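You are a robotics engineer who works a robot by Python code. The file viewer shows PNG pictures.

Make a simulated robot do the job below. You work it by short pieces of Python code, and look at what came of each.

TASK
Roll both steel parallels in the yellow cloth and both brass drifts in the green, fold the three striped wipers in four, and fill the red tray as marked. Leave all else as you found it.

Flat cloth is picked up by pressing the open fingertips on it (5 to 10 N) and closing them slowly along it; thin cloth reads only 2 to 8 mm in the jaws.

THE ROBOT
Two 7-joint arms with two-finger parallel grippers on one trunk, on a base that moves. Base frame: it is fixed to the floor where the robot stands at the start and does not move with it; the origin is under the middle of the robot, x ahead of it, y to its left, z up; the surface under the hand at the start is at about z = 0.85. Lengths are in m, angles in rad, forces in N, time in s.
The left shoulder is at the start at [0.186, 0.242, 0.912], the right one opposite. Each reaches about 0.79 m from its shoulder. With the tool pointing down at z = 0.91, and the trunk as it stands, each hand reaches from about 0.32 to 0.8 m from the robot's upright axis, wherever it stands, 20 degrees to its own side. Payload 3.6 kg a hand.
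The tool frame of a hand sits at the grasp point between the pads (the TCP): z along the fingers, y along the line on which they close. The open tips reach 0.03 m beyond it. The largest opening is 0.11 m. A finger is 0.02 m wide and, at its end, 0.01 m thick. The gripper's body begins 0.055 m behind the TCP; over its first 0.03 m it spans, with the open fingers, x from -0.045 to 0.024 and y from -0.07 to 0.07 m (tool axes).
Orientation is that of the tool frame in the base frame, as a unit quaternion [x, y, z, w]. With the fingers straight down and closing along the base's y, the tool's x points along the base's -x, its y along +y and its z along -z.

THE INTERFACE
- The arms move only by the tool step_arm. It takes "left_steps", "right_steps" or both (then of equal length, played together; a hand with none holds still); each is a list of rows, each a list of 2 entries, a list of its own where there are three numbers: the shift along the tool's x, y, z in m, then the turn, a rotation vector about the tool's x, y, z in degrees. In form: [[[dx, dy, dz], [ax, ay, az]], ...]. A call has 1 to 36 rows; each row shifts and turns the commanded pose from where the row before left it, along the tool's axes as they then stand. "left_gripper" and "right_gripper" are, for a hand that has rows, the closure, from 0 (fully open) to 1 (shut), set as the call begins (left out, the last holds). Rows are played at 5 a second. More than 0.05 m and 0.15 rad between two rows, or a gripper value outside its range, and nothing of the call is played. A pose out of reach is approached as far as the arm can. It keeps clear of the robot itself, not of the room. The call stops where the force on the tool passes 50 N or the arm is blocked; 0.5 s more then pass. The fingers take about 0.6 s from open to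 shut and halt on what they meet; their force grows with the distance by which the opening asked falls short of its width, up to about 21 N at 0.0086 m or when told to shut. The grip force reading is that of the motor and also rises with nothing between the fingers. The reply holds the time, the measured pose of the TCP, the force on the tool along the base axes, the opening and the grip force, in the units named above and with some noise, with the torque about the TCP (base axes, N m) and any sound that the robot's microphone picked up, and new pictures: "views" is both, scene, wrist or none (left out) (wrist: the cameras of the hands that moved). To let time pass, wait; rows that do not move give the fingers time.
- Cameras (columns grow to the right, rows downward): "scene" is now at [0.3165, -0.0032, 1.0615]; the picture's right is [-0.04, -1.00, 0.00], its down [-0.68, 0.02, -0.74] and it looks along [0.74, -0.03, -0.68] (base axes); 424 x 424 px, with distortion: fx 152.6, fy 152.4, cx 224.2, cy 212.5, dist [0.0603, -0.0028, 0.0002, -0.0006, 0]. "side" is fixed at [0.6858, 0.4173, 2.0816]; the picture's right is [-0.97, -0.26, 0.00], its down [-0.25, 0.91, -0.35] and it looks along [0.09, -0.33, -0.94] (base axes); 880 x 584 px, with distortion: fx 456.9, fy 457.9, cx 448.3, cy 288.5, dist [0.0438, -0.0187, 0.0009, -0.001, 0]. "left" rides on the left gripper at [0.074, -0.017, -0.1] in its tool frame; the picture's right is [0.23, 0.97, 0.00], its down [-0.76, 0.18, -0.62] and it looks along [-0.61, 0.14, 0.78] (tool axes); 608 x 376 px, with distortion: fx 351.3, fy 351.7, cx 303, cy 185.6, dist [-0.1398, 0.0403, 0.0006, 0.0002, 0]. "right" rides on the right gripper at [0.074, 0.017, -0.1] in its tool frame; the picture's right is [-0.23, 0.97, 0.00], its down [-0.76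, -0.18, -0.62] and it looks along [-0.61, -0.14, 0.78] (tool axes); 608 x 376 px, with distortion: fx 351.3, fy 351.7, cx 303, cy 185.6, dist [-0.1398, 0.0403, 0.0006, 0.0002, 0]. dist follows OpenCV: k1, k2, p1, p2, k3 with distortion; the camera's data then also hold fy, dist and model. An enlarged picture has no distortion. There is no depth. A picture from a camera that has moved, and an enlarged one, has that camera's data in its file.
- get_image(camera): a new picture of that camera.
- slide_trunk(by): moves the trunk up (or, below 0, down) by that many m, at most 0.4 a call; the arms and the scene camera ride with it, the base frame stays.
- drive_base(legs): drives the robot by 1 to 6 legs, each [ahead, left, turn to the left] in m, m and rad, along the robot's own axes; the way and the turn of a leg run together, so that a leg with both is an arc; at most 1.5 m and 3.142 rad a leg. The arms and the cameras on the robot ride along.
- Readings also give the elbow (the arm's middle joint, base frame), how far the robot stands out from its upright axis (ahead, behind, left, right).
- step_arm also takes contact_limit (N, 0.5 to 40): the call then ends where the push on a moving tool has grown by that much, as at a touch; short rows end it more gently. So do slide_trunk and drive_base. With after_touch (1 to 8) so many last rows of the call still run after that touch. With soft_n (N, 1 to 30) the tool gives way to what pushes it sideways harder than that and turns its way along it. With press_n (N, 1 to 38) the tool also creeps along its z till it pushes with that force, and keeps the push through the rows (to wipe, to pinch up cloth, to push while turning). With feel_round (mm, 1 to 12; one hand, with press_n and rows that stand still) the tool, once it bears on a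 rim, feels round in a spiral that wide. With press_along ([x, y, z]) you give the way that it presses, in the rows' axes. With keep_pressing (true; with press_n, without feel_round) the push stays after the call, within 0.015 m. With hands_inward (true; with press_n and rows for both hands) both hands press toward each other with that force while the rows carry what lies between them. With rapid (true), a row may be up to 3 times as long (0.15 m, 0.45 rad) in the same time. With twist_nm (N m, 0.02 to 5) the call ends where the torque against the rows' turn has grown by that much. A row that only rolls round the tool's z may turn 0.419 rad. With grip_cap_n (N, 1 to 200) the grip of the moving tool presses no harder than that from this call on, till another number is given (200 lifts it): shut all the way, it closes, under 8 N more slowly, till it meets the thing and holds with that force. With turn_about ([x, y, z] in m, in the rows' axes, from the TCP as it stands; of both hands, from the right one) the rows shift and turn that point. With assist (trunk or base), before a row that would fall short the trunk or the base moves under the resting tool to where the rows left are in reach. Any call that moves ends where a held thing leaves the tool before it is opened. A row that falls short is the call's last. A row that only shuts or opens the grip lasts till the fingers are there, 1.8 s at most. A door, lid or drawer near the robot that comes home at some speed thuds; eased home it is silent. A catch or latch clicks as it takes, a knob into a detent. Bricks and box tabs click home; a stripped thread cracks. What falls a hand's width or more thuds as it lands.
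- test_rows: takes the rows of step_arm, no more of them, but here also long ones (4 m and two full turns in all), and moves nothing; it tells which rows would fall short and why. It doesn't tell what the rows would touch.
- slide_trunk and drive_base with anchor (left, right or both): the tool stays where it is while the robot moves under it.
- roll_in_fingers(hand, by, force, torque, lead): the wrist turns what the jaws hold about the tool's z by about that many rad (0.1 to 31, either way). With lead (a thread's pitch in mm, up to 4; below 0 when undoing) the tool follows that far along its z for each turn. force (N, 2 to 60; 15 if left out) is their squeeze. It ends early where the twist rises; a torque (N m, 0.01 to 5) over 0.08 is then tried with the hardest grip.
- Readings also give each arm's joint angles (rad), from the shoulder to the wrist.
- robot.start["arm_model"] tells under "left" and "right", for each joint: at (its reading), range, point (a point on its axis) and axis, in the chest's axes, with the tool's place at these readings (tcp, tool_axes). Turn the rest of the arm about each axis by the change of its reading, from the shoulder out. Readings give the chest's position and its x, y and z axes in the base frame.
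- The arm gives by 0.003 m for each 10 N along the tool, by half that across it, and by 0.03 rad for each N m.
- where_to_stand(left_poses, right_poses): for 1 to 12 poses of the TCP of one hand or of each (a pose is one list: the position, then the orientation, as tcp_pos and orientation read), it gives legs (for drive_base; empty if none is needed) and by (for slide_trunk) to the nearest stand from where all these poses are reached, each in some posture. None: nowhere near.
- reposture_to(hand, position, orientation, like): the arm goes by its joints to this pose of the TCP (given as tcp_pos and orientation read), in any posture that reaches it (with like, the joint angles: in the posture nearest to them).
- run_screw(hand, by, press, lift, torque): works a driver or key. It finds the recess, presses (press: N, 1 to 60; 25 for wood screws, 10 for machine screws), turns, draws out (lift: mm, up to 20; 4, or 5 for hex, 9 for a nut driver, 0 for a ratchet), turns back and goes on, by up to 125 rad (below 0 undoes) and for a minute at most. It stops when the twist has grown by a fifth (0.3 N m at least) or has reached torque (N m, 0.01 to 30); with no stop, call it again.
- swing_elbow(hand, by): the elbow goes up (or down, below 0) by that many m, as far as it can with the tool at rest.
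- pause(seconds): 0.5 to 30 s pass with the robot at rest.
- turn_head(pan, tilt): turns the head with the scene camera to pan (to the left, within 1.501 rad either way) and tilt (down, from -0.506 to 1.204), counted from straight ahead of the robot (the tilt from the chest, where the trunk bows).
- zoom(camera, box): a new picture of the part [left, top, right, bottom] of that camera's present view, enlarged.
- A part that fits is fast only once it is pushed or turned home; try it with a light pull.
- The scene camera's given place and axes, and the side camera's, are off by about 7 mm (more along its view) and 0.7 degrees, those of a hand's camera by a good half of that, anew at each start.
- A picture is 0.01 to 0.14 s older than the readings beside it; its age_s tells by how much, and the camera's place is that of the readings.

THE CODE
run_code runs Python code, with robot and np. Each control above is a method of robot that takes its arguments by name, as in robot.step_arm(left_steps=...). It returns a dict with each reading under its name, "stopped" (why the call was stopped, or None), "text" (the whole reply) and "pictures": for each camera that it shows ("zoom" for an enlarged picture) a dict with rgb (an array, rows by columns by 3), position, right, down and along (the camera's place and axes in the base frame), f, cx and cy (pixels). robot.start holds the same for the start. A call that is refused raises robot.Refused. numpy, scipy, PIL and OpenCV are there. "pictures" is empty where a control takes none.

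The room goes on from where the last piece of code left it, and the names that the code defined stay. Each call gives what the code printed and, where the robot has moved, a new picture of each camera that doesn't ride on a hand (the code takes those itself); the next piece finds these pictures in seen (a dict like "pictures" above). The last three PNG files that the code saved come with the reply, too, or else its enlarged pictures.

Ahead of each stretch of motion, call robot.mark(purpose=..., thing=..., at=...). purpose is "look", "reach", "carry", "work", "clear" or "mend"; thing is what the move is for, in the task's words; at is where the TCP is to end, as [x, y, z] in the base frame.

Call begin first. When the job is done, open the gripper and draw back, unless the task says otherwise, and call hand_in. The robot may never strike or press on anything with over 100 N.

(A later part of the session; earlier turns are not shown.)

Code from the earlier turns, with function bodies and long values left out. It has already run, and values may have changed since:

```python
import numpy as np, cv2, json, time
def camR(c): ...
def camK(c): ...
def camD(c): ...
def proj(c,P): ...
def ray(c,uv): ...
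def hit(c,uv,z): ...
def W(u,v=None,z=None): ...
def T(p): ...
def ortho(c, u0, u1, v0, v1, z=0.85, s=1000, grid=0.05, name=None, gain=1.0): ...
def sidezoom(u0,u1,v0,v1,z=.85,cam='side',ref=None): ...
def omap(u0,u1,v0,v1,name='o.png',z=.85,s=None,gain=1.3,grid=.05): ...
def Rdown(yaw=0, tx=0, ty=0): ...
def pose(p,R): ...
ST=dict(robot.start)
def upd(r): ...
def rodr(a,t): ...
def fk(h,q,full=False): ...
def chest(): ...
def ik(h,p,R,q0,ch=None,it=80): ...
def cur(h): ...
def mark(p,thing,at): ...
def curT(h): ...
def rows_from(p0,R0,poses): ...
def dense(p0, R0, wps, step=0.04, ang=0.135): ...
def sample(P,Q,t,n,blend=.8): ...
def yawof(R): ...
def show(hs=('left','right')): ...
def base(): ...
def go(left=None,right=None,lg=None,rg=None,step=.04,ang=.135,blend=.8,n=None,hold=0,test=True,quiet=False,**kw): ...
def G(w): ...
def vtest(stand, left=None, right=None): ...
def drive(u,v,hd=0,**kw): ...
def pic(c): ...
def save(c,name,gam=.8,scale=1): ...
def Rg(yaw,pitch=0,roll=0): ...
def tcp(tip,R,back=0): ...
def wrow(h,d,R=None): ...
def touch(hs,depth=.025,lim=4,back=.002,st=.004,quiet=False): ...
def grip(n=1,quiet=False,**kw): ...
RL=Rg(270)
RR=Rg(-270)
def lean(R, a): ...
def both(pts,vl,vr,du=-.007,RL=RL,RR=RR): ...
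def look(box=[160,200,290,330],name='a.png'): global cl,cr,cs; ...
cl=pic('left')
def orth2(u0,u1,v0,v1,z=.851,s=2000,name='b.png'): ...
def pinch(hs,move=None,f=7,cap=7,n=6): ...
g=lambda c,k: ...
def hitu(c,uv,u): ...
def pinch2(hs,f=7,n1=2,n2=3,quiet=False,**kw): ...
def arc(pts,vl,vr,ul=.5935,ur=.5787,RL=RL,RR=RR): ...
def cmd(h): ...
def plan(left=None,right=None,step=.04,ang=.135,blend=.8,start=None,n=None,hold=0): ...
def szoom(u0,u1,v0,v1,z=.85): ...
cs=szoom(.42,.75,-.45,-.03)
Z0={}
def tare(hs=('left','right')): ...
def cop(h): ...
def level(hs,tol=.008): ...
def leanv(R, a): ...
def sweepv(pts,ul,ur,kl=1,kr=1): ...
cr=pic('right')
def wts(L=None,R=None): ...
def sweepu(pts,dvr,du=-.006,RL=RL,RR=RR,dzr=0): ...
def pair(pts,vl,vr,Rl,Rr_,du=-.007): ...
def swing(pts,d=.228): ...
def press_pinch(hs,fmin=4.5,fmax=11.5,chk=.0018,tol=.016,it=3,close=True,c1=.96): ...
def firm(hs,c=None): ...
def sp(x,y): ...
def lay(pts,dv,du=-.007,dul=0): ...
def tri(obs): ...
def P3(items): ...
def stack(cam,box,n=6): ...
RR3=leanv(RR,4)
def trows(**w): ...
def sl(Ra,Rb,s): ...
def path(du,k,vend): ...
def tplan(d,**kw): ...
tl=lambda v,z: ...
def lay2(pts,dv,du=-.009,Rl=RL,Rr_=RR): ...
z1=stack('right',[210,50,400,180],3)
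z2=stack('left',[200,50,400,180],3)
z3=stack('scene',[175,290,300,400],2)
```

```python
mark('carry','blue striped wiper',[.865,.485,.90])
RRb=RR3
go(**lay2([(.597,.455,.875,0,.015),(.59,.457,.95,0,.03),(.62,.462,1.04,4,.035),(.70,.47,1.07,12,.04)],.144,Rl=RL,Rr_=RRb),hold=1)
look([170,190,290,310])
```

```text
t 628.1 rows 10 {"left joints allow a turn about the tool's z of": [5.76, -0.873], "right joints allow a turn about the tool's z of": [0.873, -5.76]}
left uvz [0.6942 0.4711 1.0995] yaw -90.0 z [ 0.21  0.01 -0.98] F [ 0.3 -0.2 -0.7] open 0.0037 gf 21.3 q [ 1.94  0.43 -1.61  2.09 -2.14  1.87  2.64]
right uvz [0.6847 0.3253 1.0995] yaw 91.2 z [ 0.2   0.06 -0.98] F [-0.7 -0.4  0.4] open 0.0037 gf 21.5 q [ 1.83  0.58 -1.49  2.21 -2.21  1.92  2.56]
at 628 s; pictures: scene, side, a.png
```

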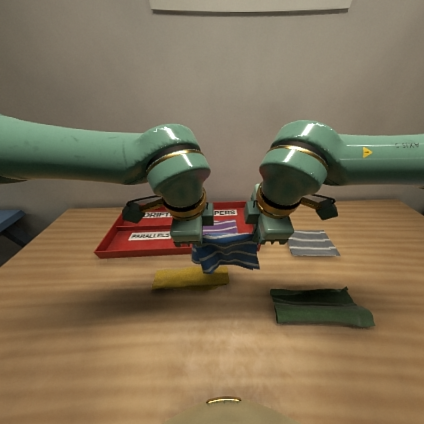

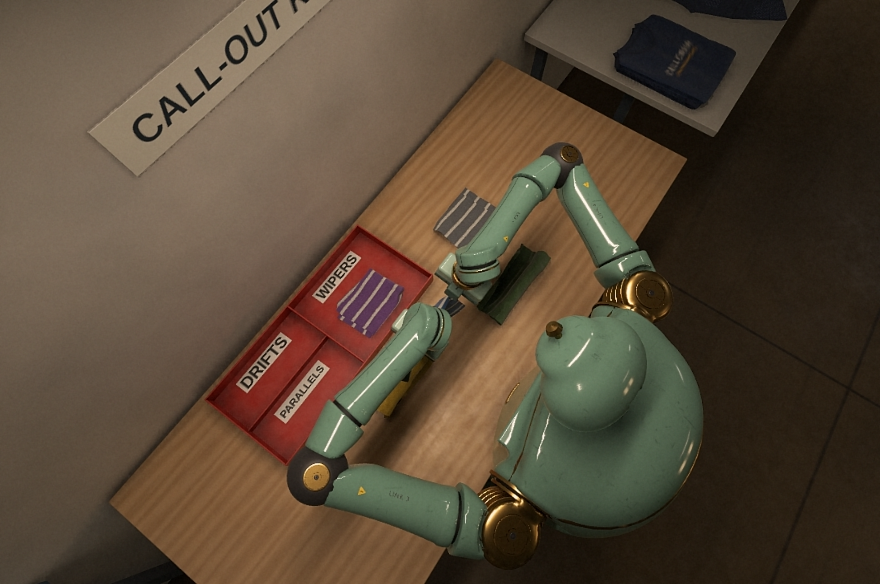

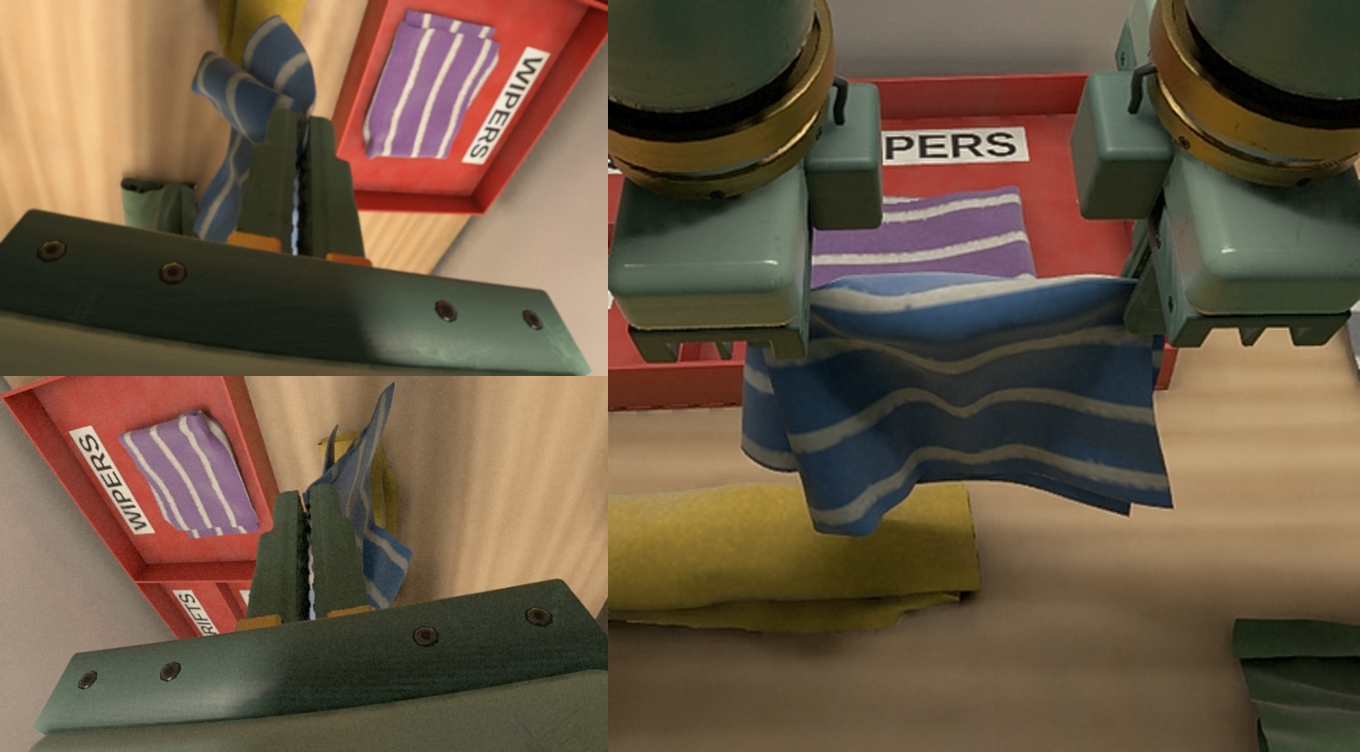

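```python
d=lay2([(.86,.485,1.07,22,.04),(.99,.49,1.03,34,.035),(1.028,.49,.995,38,.02)],.150,Rl=RL,Rr_=RRb)
go(**d,hold=1)
look([170,170,280,280])
z2=sidezoom(.85,1.1,.25,.57,z=.92);save(z2,'c.png',.7,1.2)
```

```text
t 633.2 rows 12 {"left joints allow a turn about the tool's z of": [5.411, -0.873], "right joints allow a turn about the tool's z of": [1.047, -5.411]}
left uvz [1.0102 0.4894 1.0179] yaw -89.9 z [ 0.62 -0.01 -0.79] F [ 0.1 -2.2 -1. ] open 0.0037 gf 20.9 q [ 1.64  0.16 -1.69  0.98 -2.41  1.2   2.26]
right uvz [1.001  0.3381 1.0195] yaw 92.4 z [ 0.62  0.07 -0.79] F [-0.6  1.6  0.3] open 0.0037 gf 21.2 q [ 1.58  0.23 -1.56  1.08 -2.5   1.22  2.21]
at 634 s; pictures: scene, side, a.png, c.png
```

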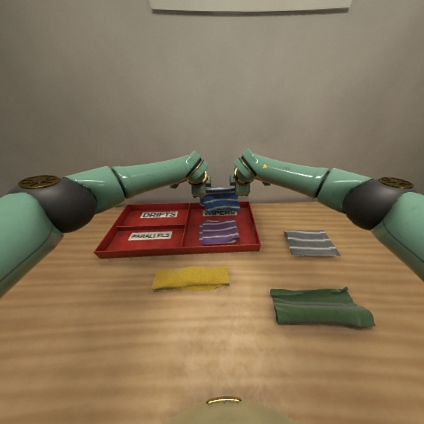

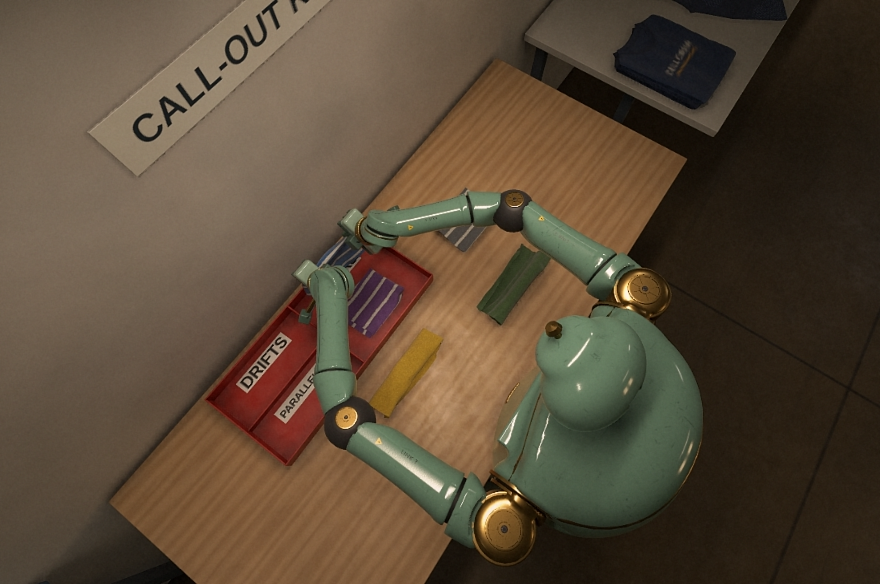

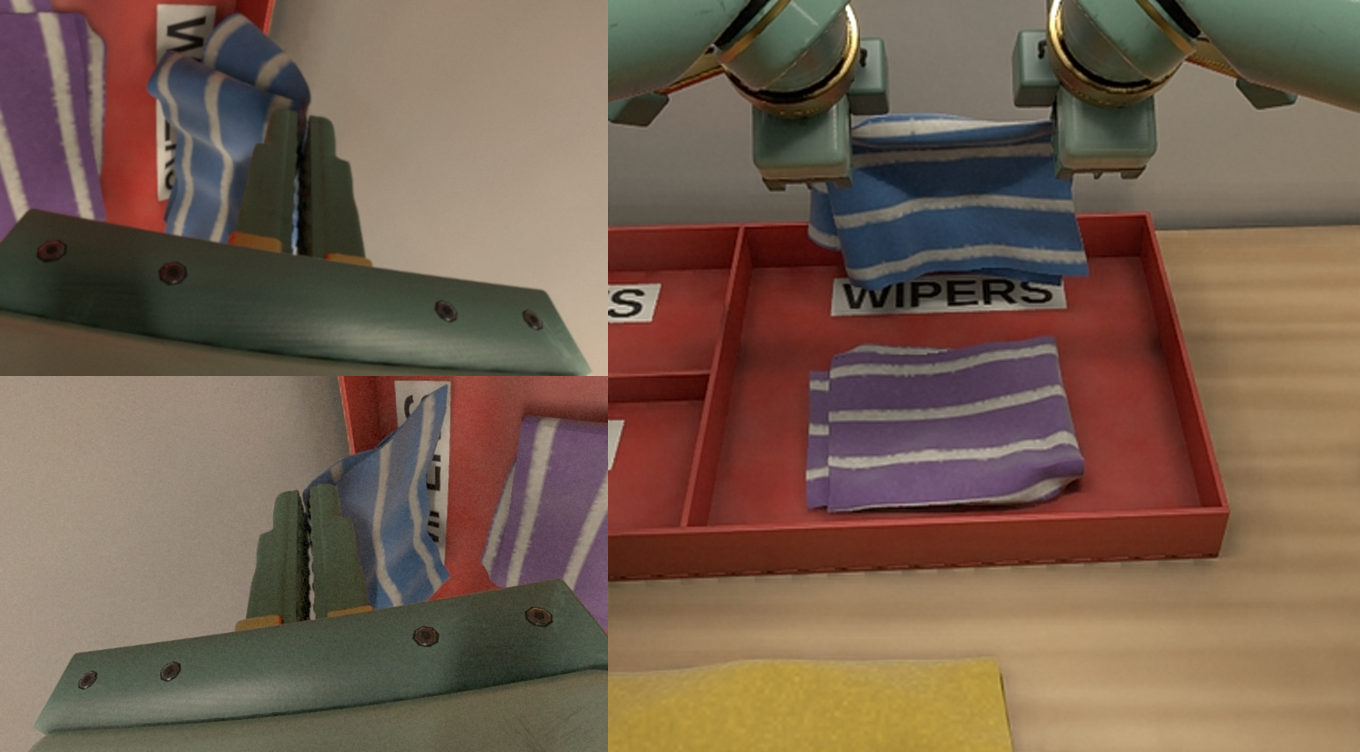

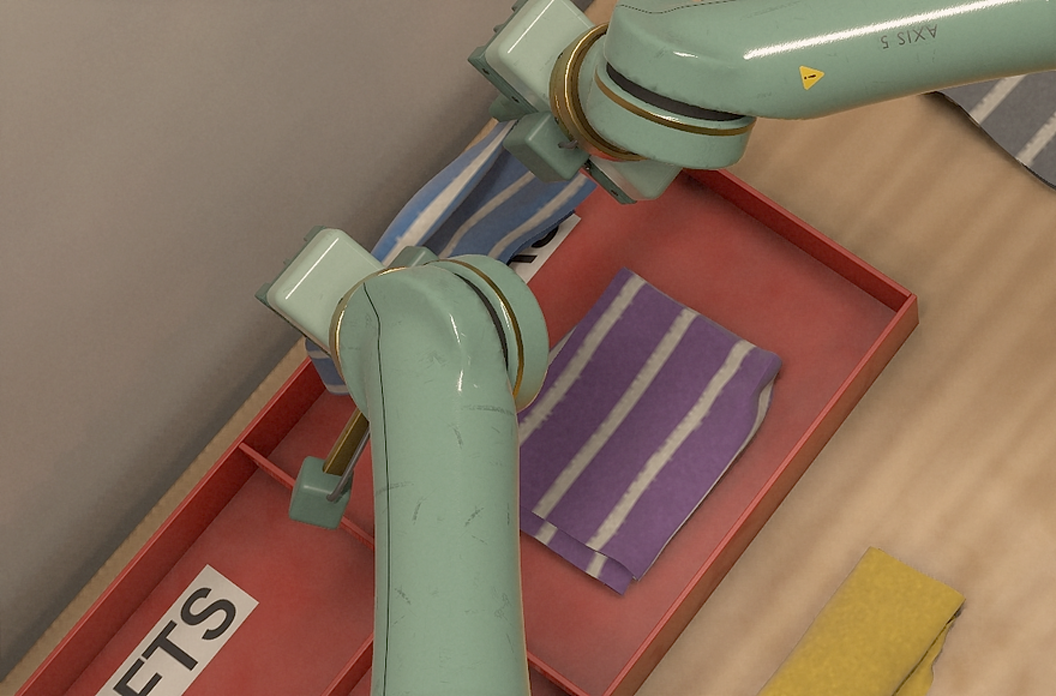

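```python
print('near left',P3([(cs,sp(860,290)),(cl,[150,85])]),P3([(cs,sp(862,290)),(cr,[449,578-376])]))
print('right',P3([(cs,sp(1087,275)),(cr,[447,384-376])]))
print('far left',P3([(cs,sp(812,242)),(cl,[235,14])]))
print('purple',T(hit(z2,np.array([[626,267],[781,356],[621,594]])/1.2,.862)).round(3),T(hit(cs,[sp(1056,338),sp(1083,470),sp(828,512),sp(830,360),sp(807,508)],.862)).round(3))
```

```text
near left (array([0.9961, 0.4702, 0.8917]), array([3. , 6.4])) (array([0.9904, 0.4701, 0.8915]), array([1.2, 2. ]))
right (array([0.9913, 0.3172, 0.9018]), array([0.9, 2.5]))
far left (array([1.0507, 0.5092, 0.8884]), array([1.1, 2.3]))
purple [[0.981 0.334 0.862]
 [0.867 0.326 0.862]
 [0.854 0.498 0.862]] [[0.97  0.338 0.862]
 [0.855 0.332 0.862]
 [0.83  0.486 0.862]
 [0.955 0.493 0.862]
 [0.833 0.499 0.862]]
at 634 s; pictures: none, as the robot has not moved
```

```python
d=lay2([(1.03,.489,.950,38,.018),(.985,.488,.951,35,.02),(.935,.487,.931,31,.022),(.882,.486,.895,26,.022),(.866,.486,.881,24,.012)],.1485,Rl=RL,Rr_=RRb)
go(**d,hold=1)
look([170,190,280,300])
z2=sidezoom(.8,1.1,.25,.57,z=.87);save(z2,'c.png',.7,1.2)
```

```text
t 637.4 rows 13 {"left joints allow a turn about the tool's z of": [5.934, -0.698], "right joints allow a turn about the tool's z of": [0.698, -6.109]}
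left uvz [0.8538 0.4868 0.9074] yaw -90.2 z [ 0.41  0.   -0.91] F [ 0.4 -1.9 -0.9] open 0.0037 gf 20.9 q [ 1.54  0.35 -1.82  1.56 -2.54  1.39  2.57]
right uvz [0.8441 0.3358 0.9084] yaw 91.7 z [ 0.41  0.07 -0.91] F [-0.5  1.4  0.6] open 0.0036 gf 21.0 q [ 1.43  0.44 -1.68  1.64 -2.62  1.4   2.51]
at 637 s; pictures: scene, side, a.png, c.png
```

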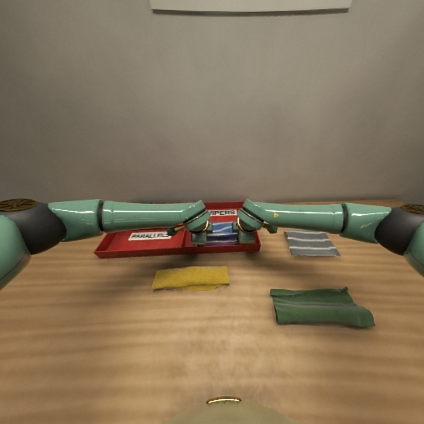

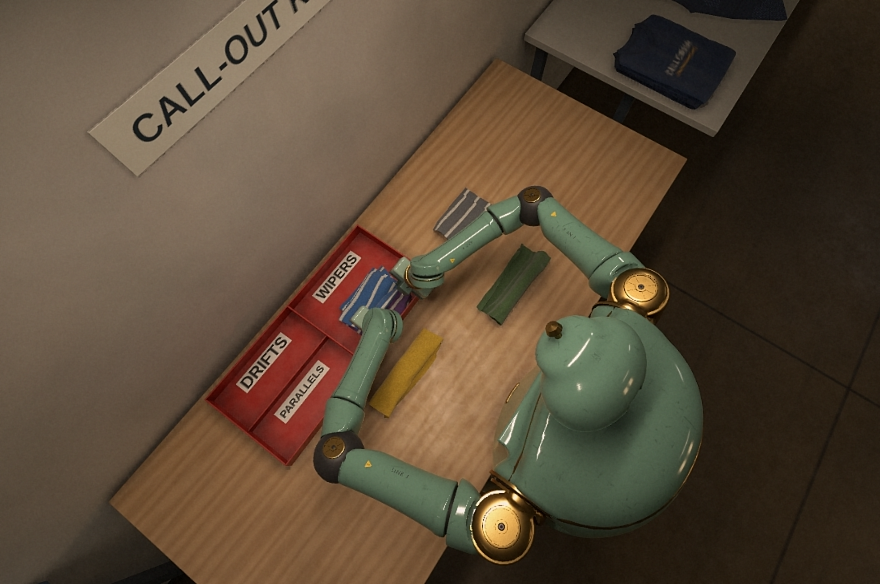

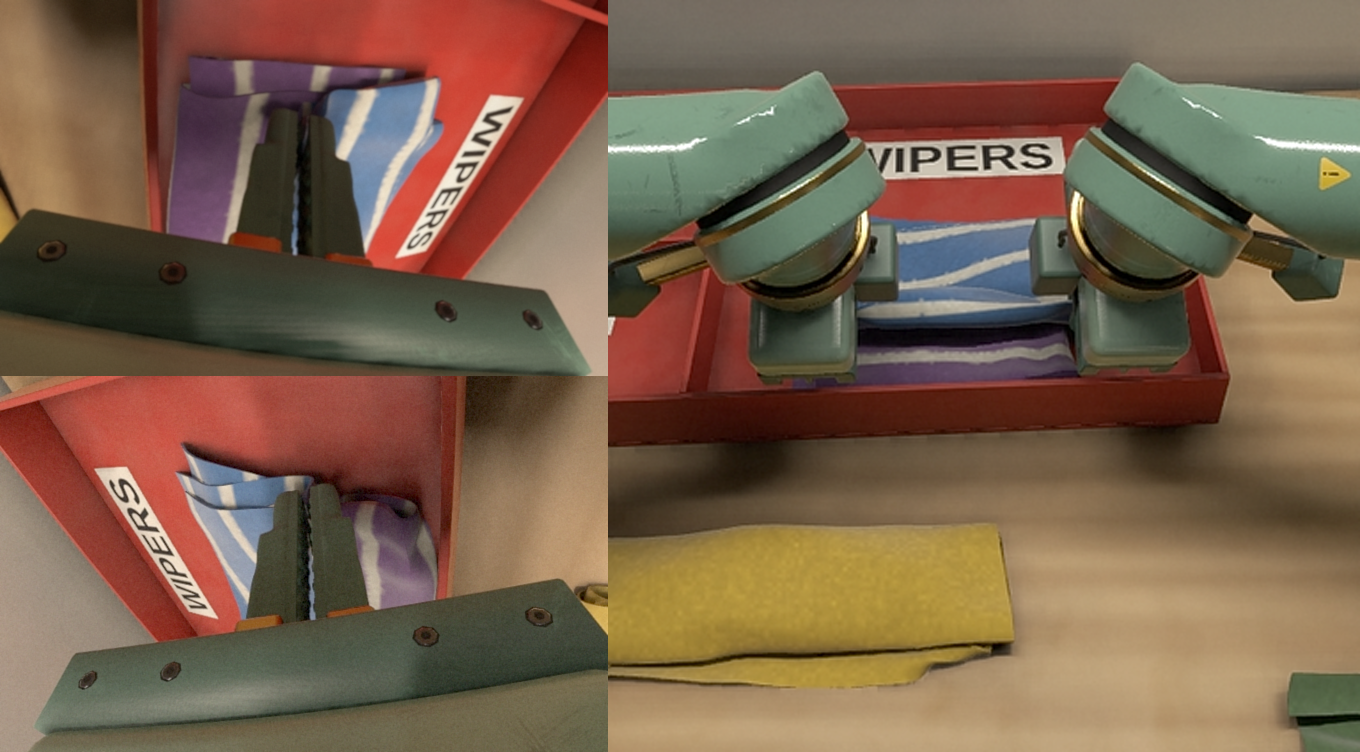

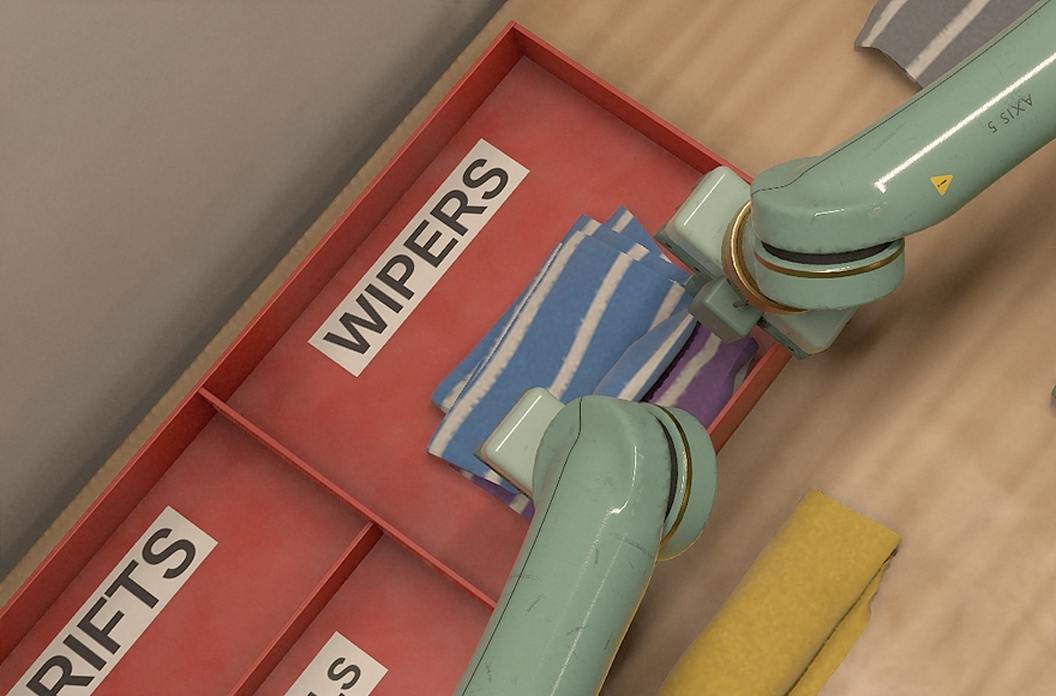

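```python
mark('clear','blue striped wiper',[.77,.47,.98])
pL,R1=curT('left');pR,R2=curT('right')
grip(1,left=G(.016),right=G(.016),quiet=True)
go(left=[(pL-T(R1[:,2])*.04+[-.012,0,-.003],R1,.018),([.765,.485,.985],lean(RL,12),.03)],right=[(pR-T(R2[:,2])*.04+[-.012,0,-.003],R2,.018),([.756,.325,.985],lean(RR,12),.03)])
z2=sidezoom(.8,1.1,.25,.57,z=.87);save(z2,'c.png',.7,1.2)
look([170,190,280,300])
```

```text
t 639.6 rows 5 {"left joints allow a turn about the tool's z of": [5.76, -0.873], "right joints allow a turn about the tool's z of": [0.873, -5.76]}
left uvz [0.7647 0.4856 0.9845] yaw -90.0 z [ 0.21 -0.   -0.98] F [ 0.8  0.2 -0.4] open 0.0157 gf 0.2 q [ 1.7   0.44 -1.76  1.88 -2.32  1.64  2.57]
right uvz [0.7556 0.3252 0.9856] yaw 90.0 z [ 0.21  0.   -0.98] F [-0.2 -0.2  0.4] open 0.0156 gf 0.1 q [ 1.63  0.51 -1.67  1.94 -2.41  1.74  2.5 ]
at 640 s; pictures: scene, side, c.png, a.png
```

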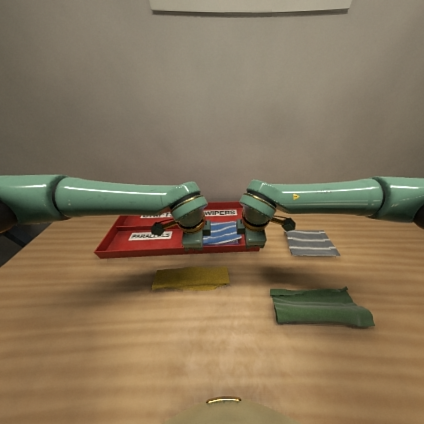

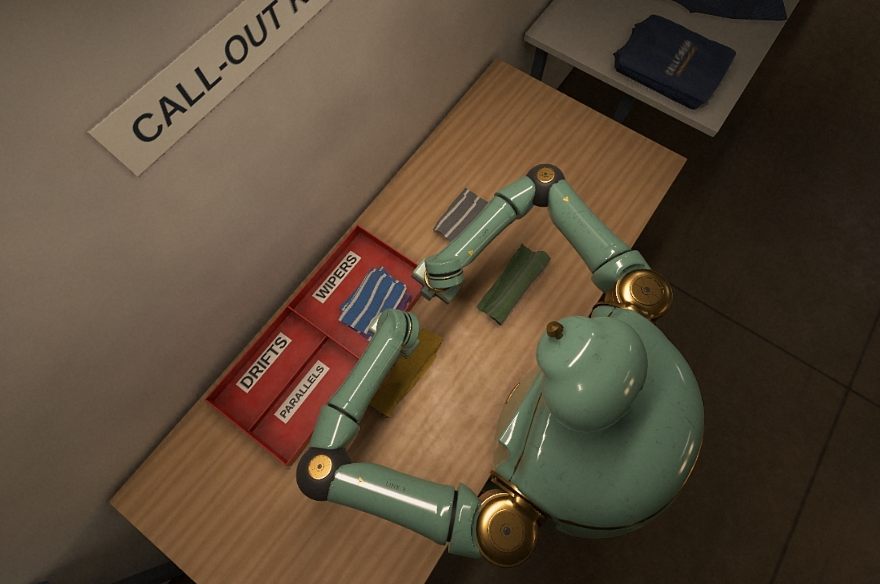

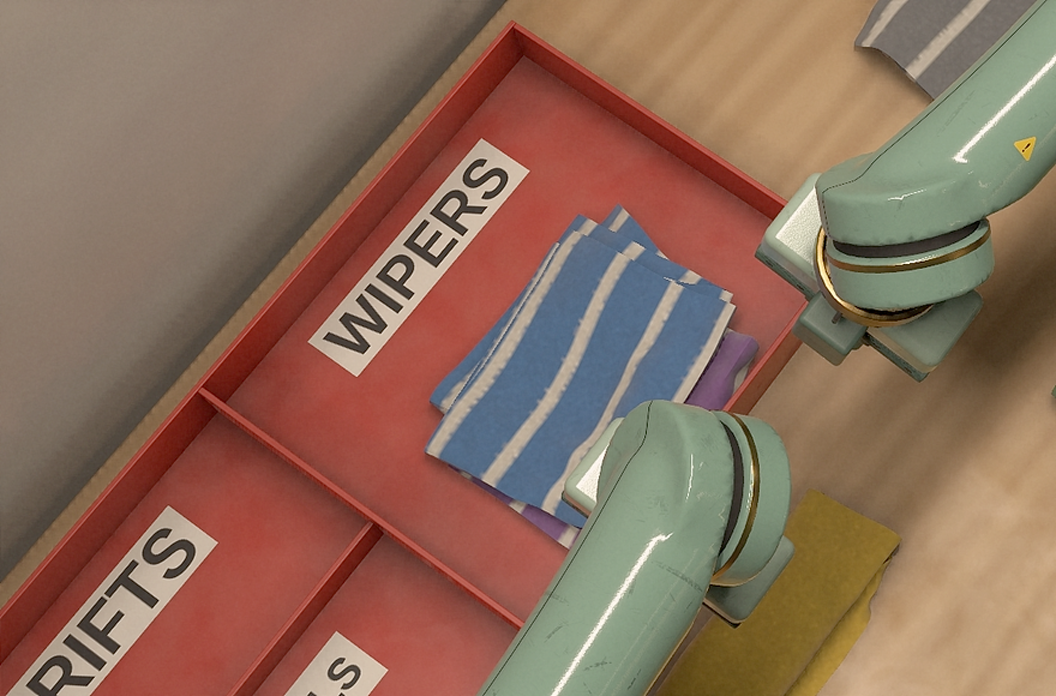

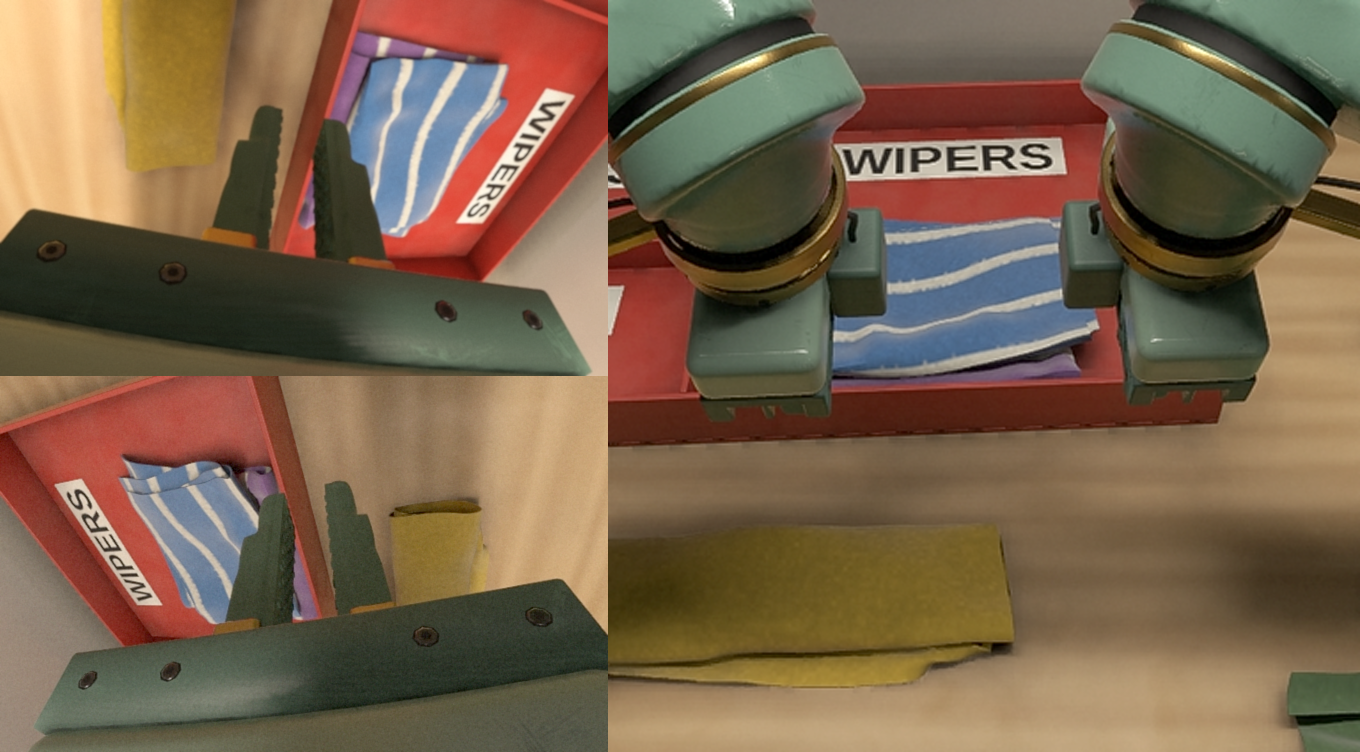

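```python
mark('reach','yellow cloth roll with the steel parallels',[.711,.518,.882])
go(left=[([.722,.512,.965],lean(RL,3)),([.711,.518,.935],RL,.03)],lg=G(.085))
tare(['left']);look([140,230,260,350])
ortho(cl,.64,.79,.37,.68,z=.865,s=3000,grid=.01,name='o.png',gain=1.0);
ortho(cs,.64,.79,.37,.68,z=.865,s=3000,grid=.01,name='p.png',gain=1.3);
```

```text
t 640.6 rows 3 {"left joints allow a turn about the tool's z of": [5.76, -0.873]}
left uvz [0.711  0.5171 0.935 ] yaw -90.1 z [-0.  0. -1.] F [ 0.9 -0.2 -0.4] open 0.0854 gf 0.1 q [ 1.59  0.54 -1.78  1.94 -2.23  1.63  2.52]
at 641 s; pictures: scene, side, a.png, o.png, p.png
```

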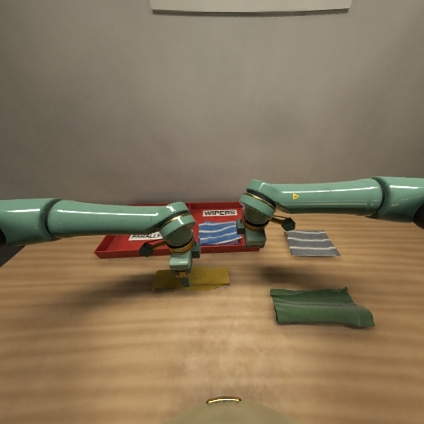

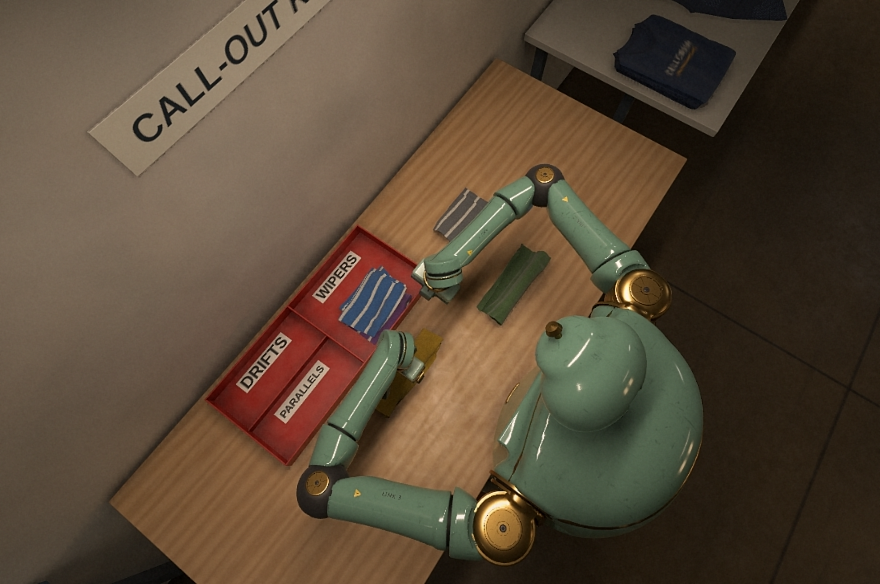

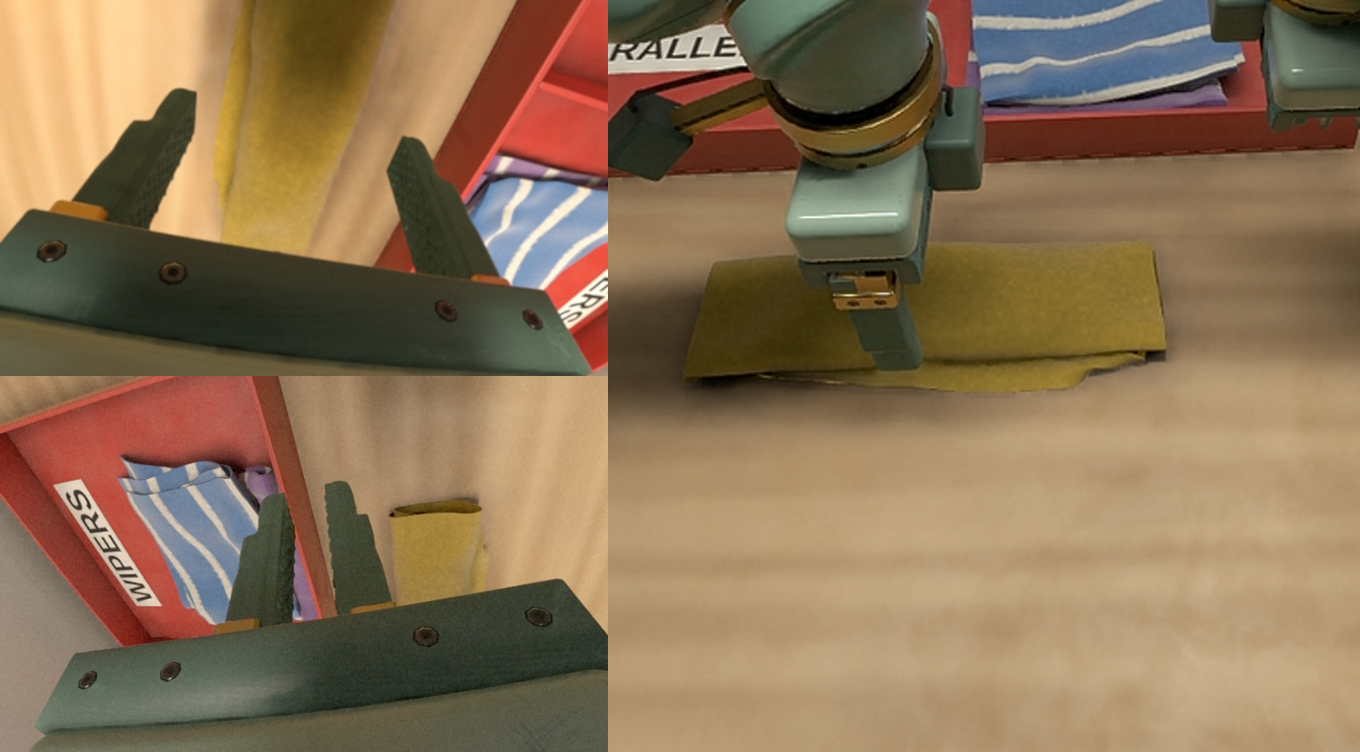

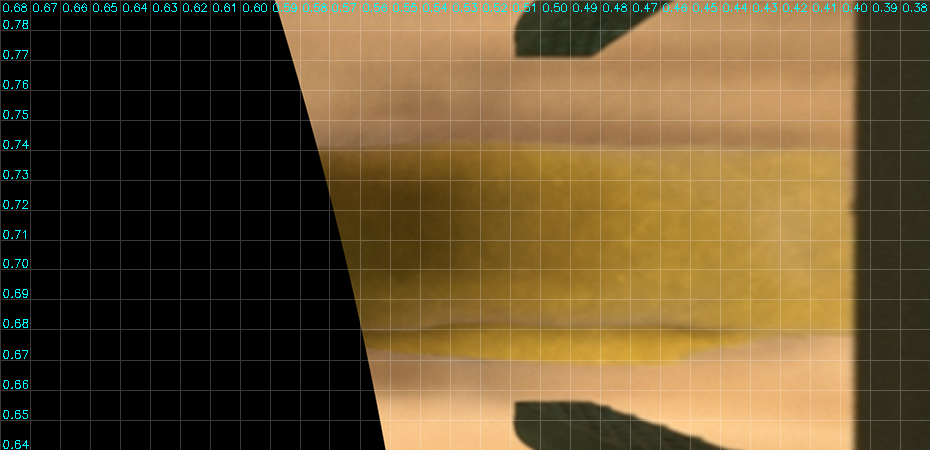

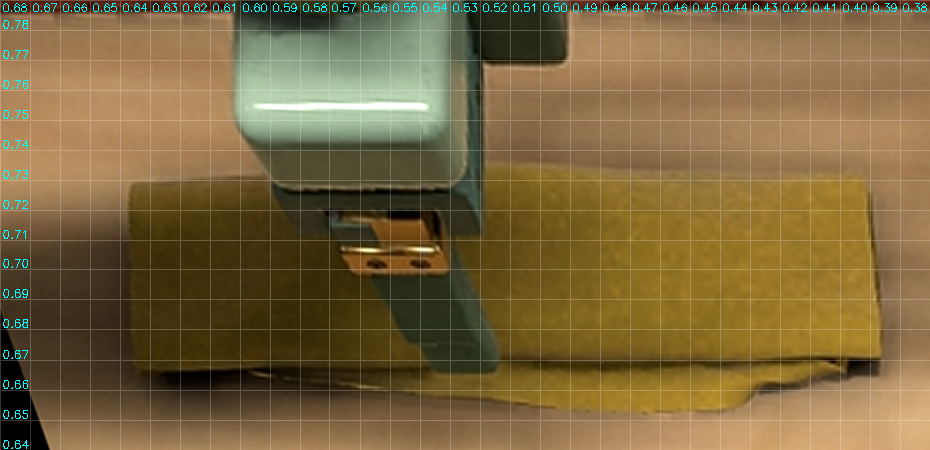

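```python
go(left=[([.7135,.5175,.895],RL,.025),([.7135,.5175,.8825],RL,.008)])
grip(1,left=1)
mark('carry','yellow cloth roll with the steel parallels',[.885,.713,.887])
go(left=[([.7135,.5175,.892],RL,.008),([.7135,.5175,.925],RL,.015)],hold=1)
print('torque',T(np.array(ST['left_torque'])-Z0['left'][1]).round(3),'force',T(np.array(ST['left_force'])-Z0['left'][0]).round(2))
look([140,230,260,350])
```

```text
t 641.9 rows 4 {"left joints allow a turn about the tool's z of": [5.76, -0.873]}
left uvz [0.7135 0.5179 0.882 ] yaw -90.1 z [-0.01 -0.   -1.  ] F [ 0.5 -0.2 -0.5] open 0.0854 gf 0.1 q [ 1.48  0.52 -1.82  1.86 -2.3   1.54  2.52]
left uvz [0.7123 0.518  0.8826] yaw -90.1 z [ 0. -0. -1.] F [-0.6 -0.2  0.7] open 0.0466 gf 20.9 q [ 1.48  0.52 -1.82  1.87 -2.3   1.54  2.53]
t 644.3 rows 5 {"left joints allow a turn about the tool's z of": [5.76, -0.873]}
left uvz [0.7146 0.517  0.9248] yaw -89.9 z [-0.    0.01 -1.  ] F [ 0.7 -0.7 -7.7] open 0.0466 gf 21.1 q [ 1.58  0.53 -1.79  1.92 -2.24  1.61  2.52]
torque [ 0.092 -0.02  -0.01 ] force [-0.24 -0.51 -7.3 ]
at 644 s; pictures: scene, side, a.png
```

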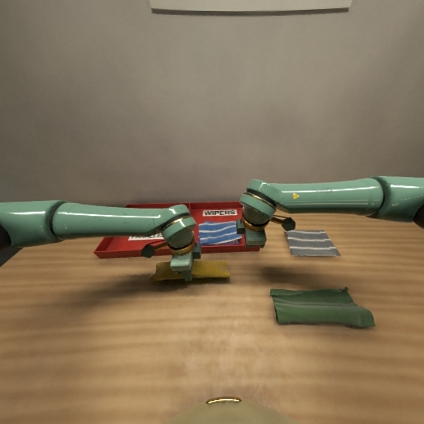

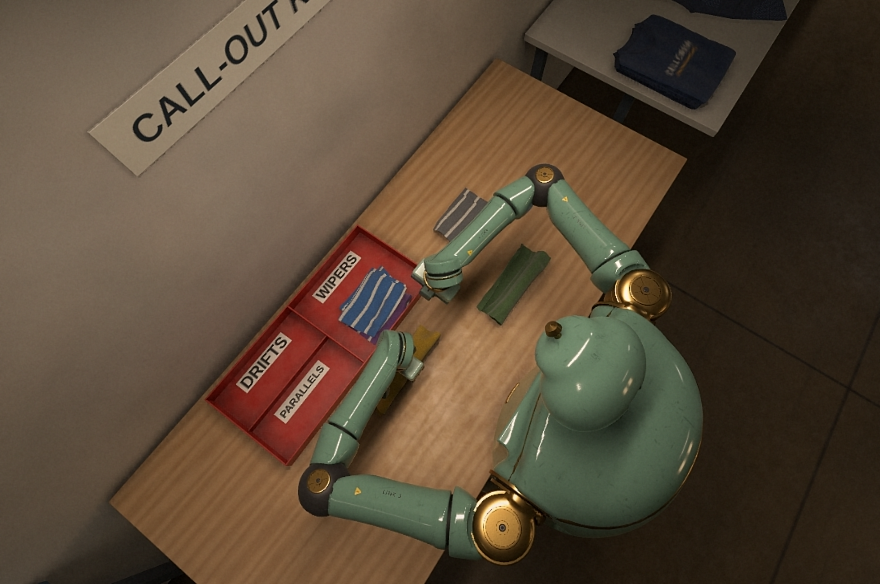

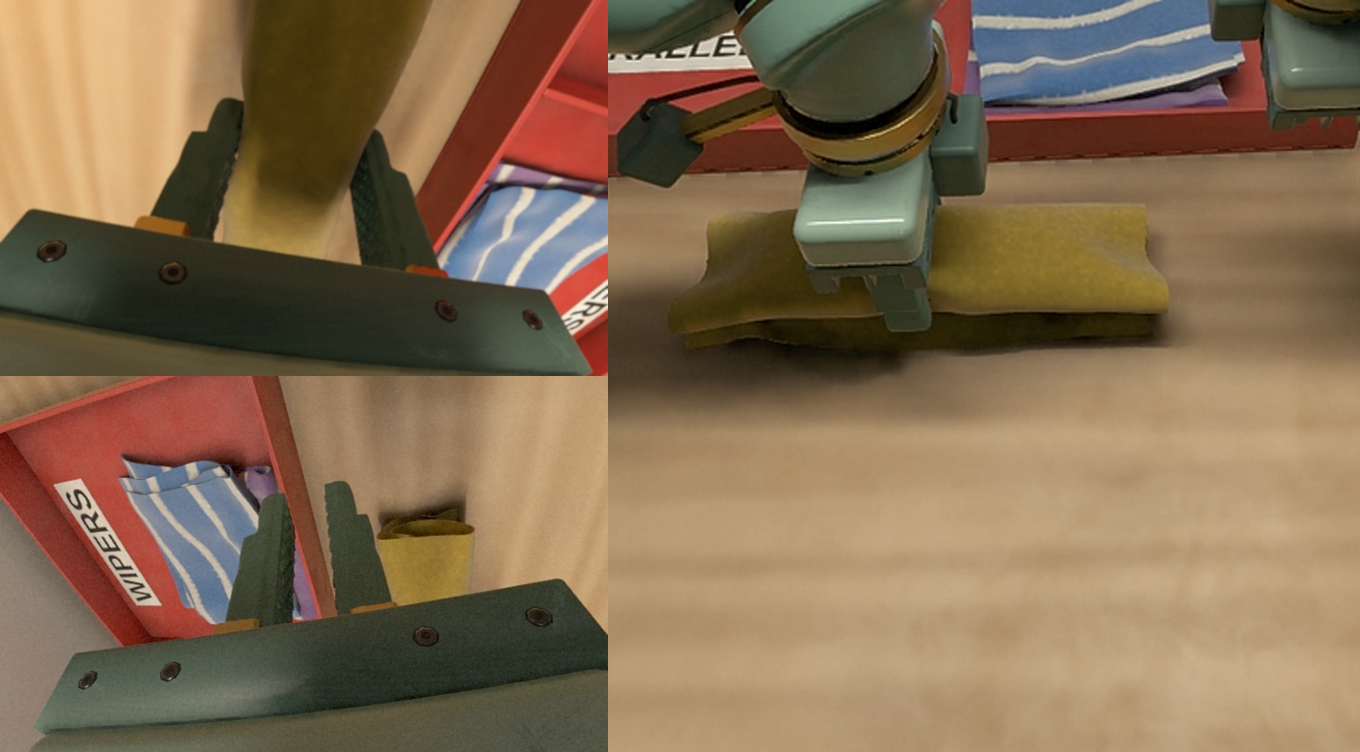

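```python
go(left=[([.725,.56,.985],RL,.03),([.775,.70,1.005],RL,.035),([.812,.716,.975],RL,.025)])
print('torque',T(np.array(ST['left_torque'])-Z0['left'][1]).round(3),'force',T(np.array(ST['left_force'])-Z0['left'][0]).round(2))
look([80,195,220,335])
```

```text
t 647.3 rows 9 {"left joints allow a turn about the tool's z of": [4.887, -1.222]}
left uvz [0.8114 0.7166 0.9718] yaw -89.9 z [-0.  0. -1.] F [ 0.5 -0.2 -7.8] open 0.0466 gf 21.4 q [ 1.73  0.89 -1.83  1.62 -2.04  1.62  1.82]
torque [ 0.032 -0.031  0.   ] force [-0.41 -0.04 -7.4 ]
at 647 s; pictures: scene, side, a.png
```

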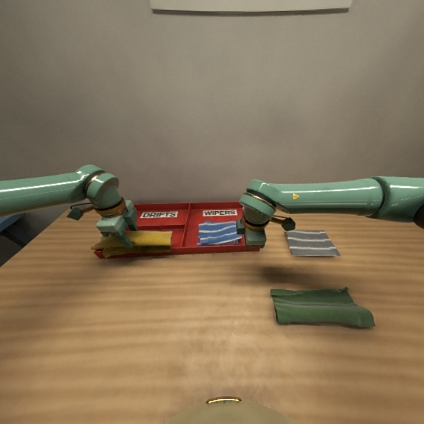

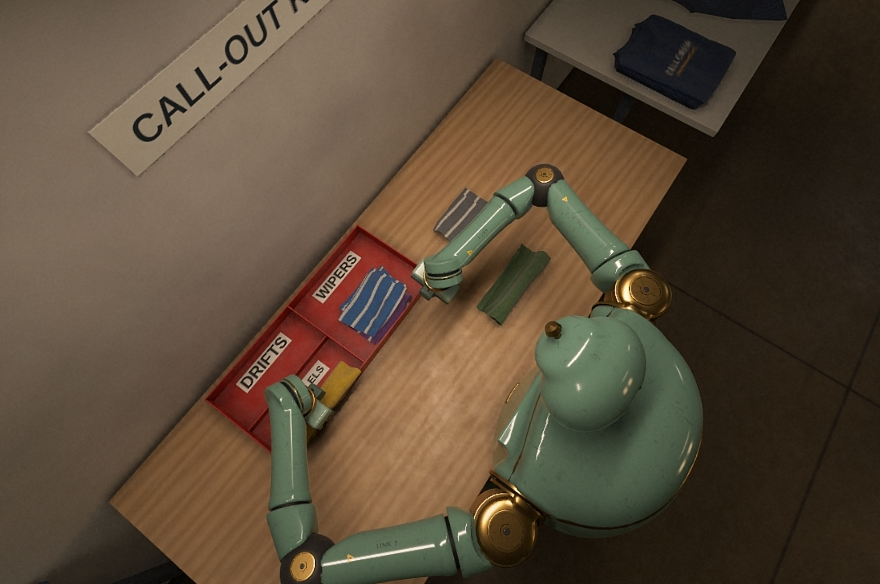

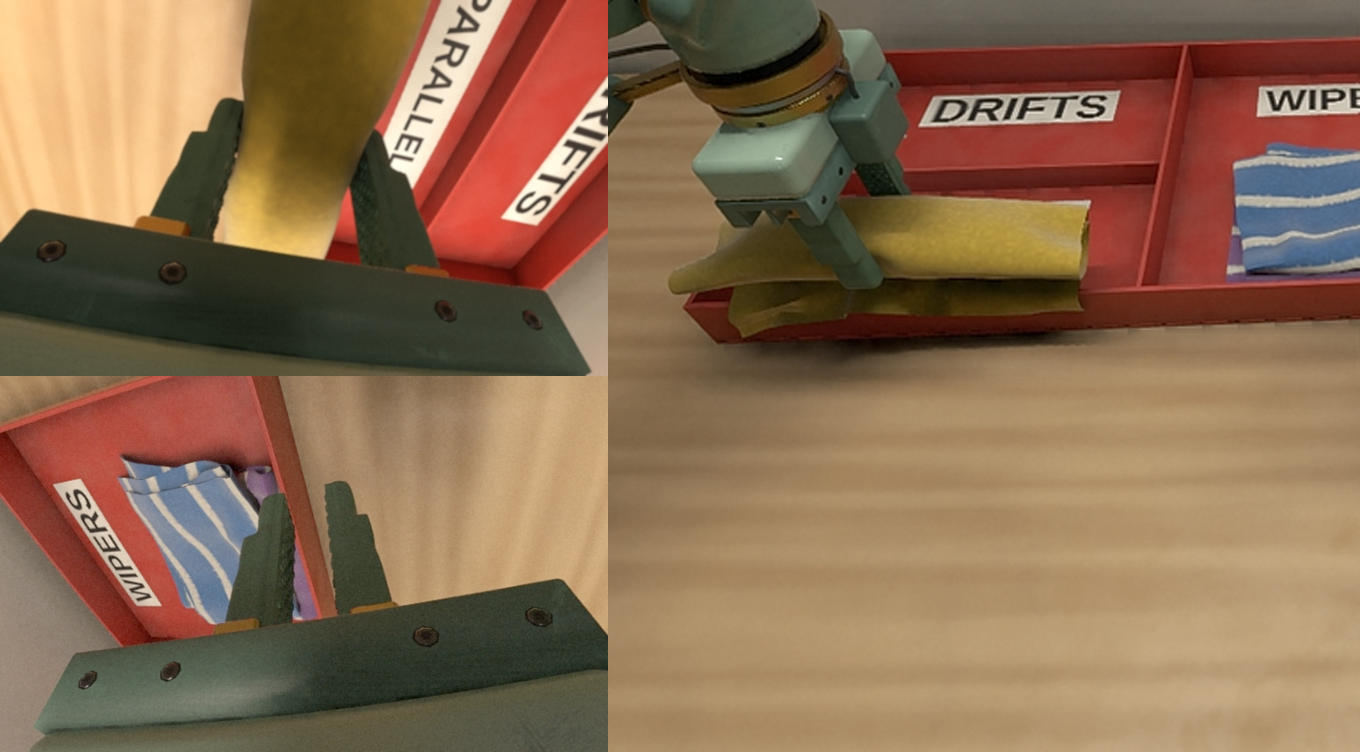

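```python
e=T(hit(cs,[sp(1088,275),sp(669,290)],.948));w=np.vstack([T(hit(cs,[sp(686,303)],.89)),T(hit(cs,[sp(1146,286)],.882))]);print(e.round(3),w.round(3))
vc=.7166+float(np.clip(w[:,1].mean()-e[:,1].mean(),-.006,.006));print(vc)
go(left=[([.85,vc,.945],RL,.02),([.878,vc,.912],RL,.016),([.883,vc,.897],RL,.01)])
touch(['left'],depth=.02,lim=5,back=0,st=.003)
look([80,195,220,335])
```

```text
[[0.771 0.577 0.948]
 [0.77  0.828 0.948]] [[0.801 0.866 0.89 ]
 [0.808 0.559 0.882]]
0.7226
t 649.5 rows 7 {"left joints allow a turn about the tool's z of": [4.538, -1.396]}
left uvz [0.883  0.7212 0.8947] yaw -90.1 z [ 0. -0. -1.] F [ 0.3 -0.3 -7.6] open 0.0466 gf 21.2 q [ 1.54  0.65 -1.79  1.12 -1.96  1.47  1.62]
touch: stopped in row 4 (left hand): the force on the tool changed by as much as was asked; the commanded pose now lies on the row's line, as far along as the tool got {'stopped in row 4 (left hand)': "the force on the tool changed by as much as was asked; the commanded pose now lies on the row's line, as far along as the tool got"}
left uvz [0.883  0.7222 0.8892] yaw -90.1 z [ 0. -0. -1.] F [ 0.6 -0.5 -6.3] open 0.0464 gf 20.4 q [ 1.53  0.64 -1.79  1.11 -1.96  1.46  1.62]
at 651 s; pictures: scene, side, a.png
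```

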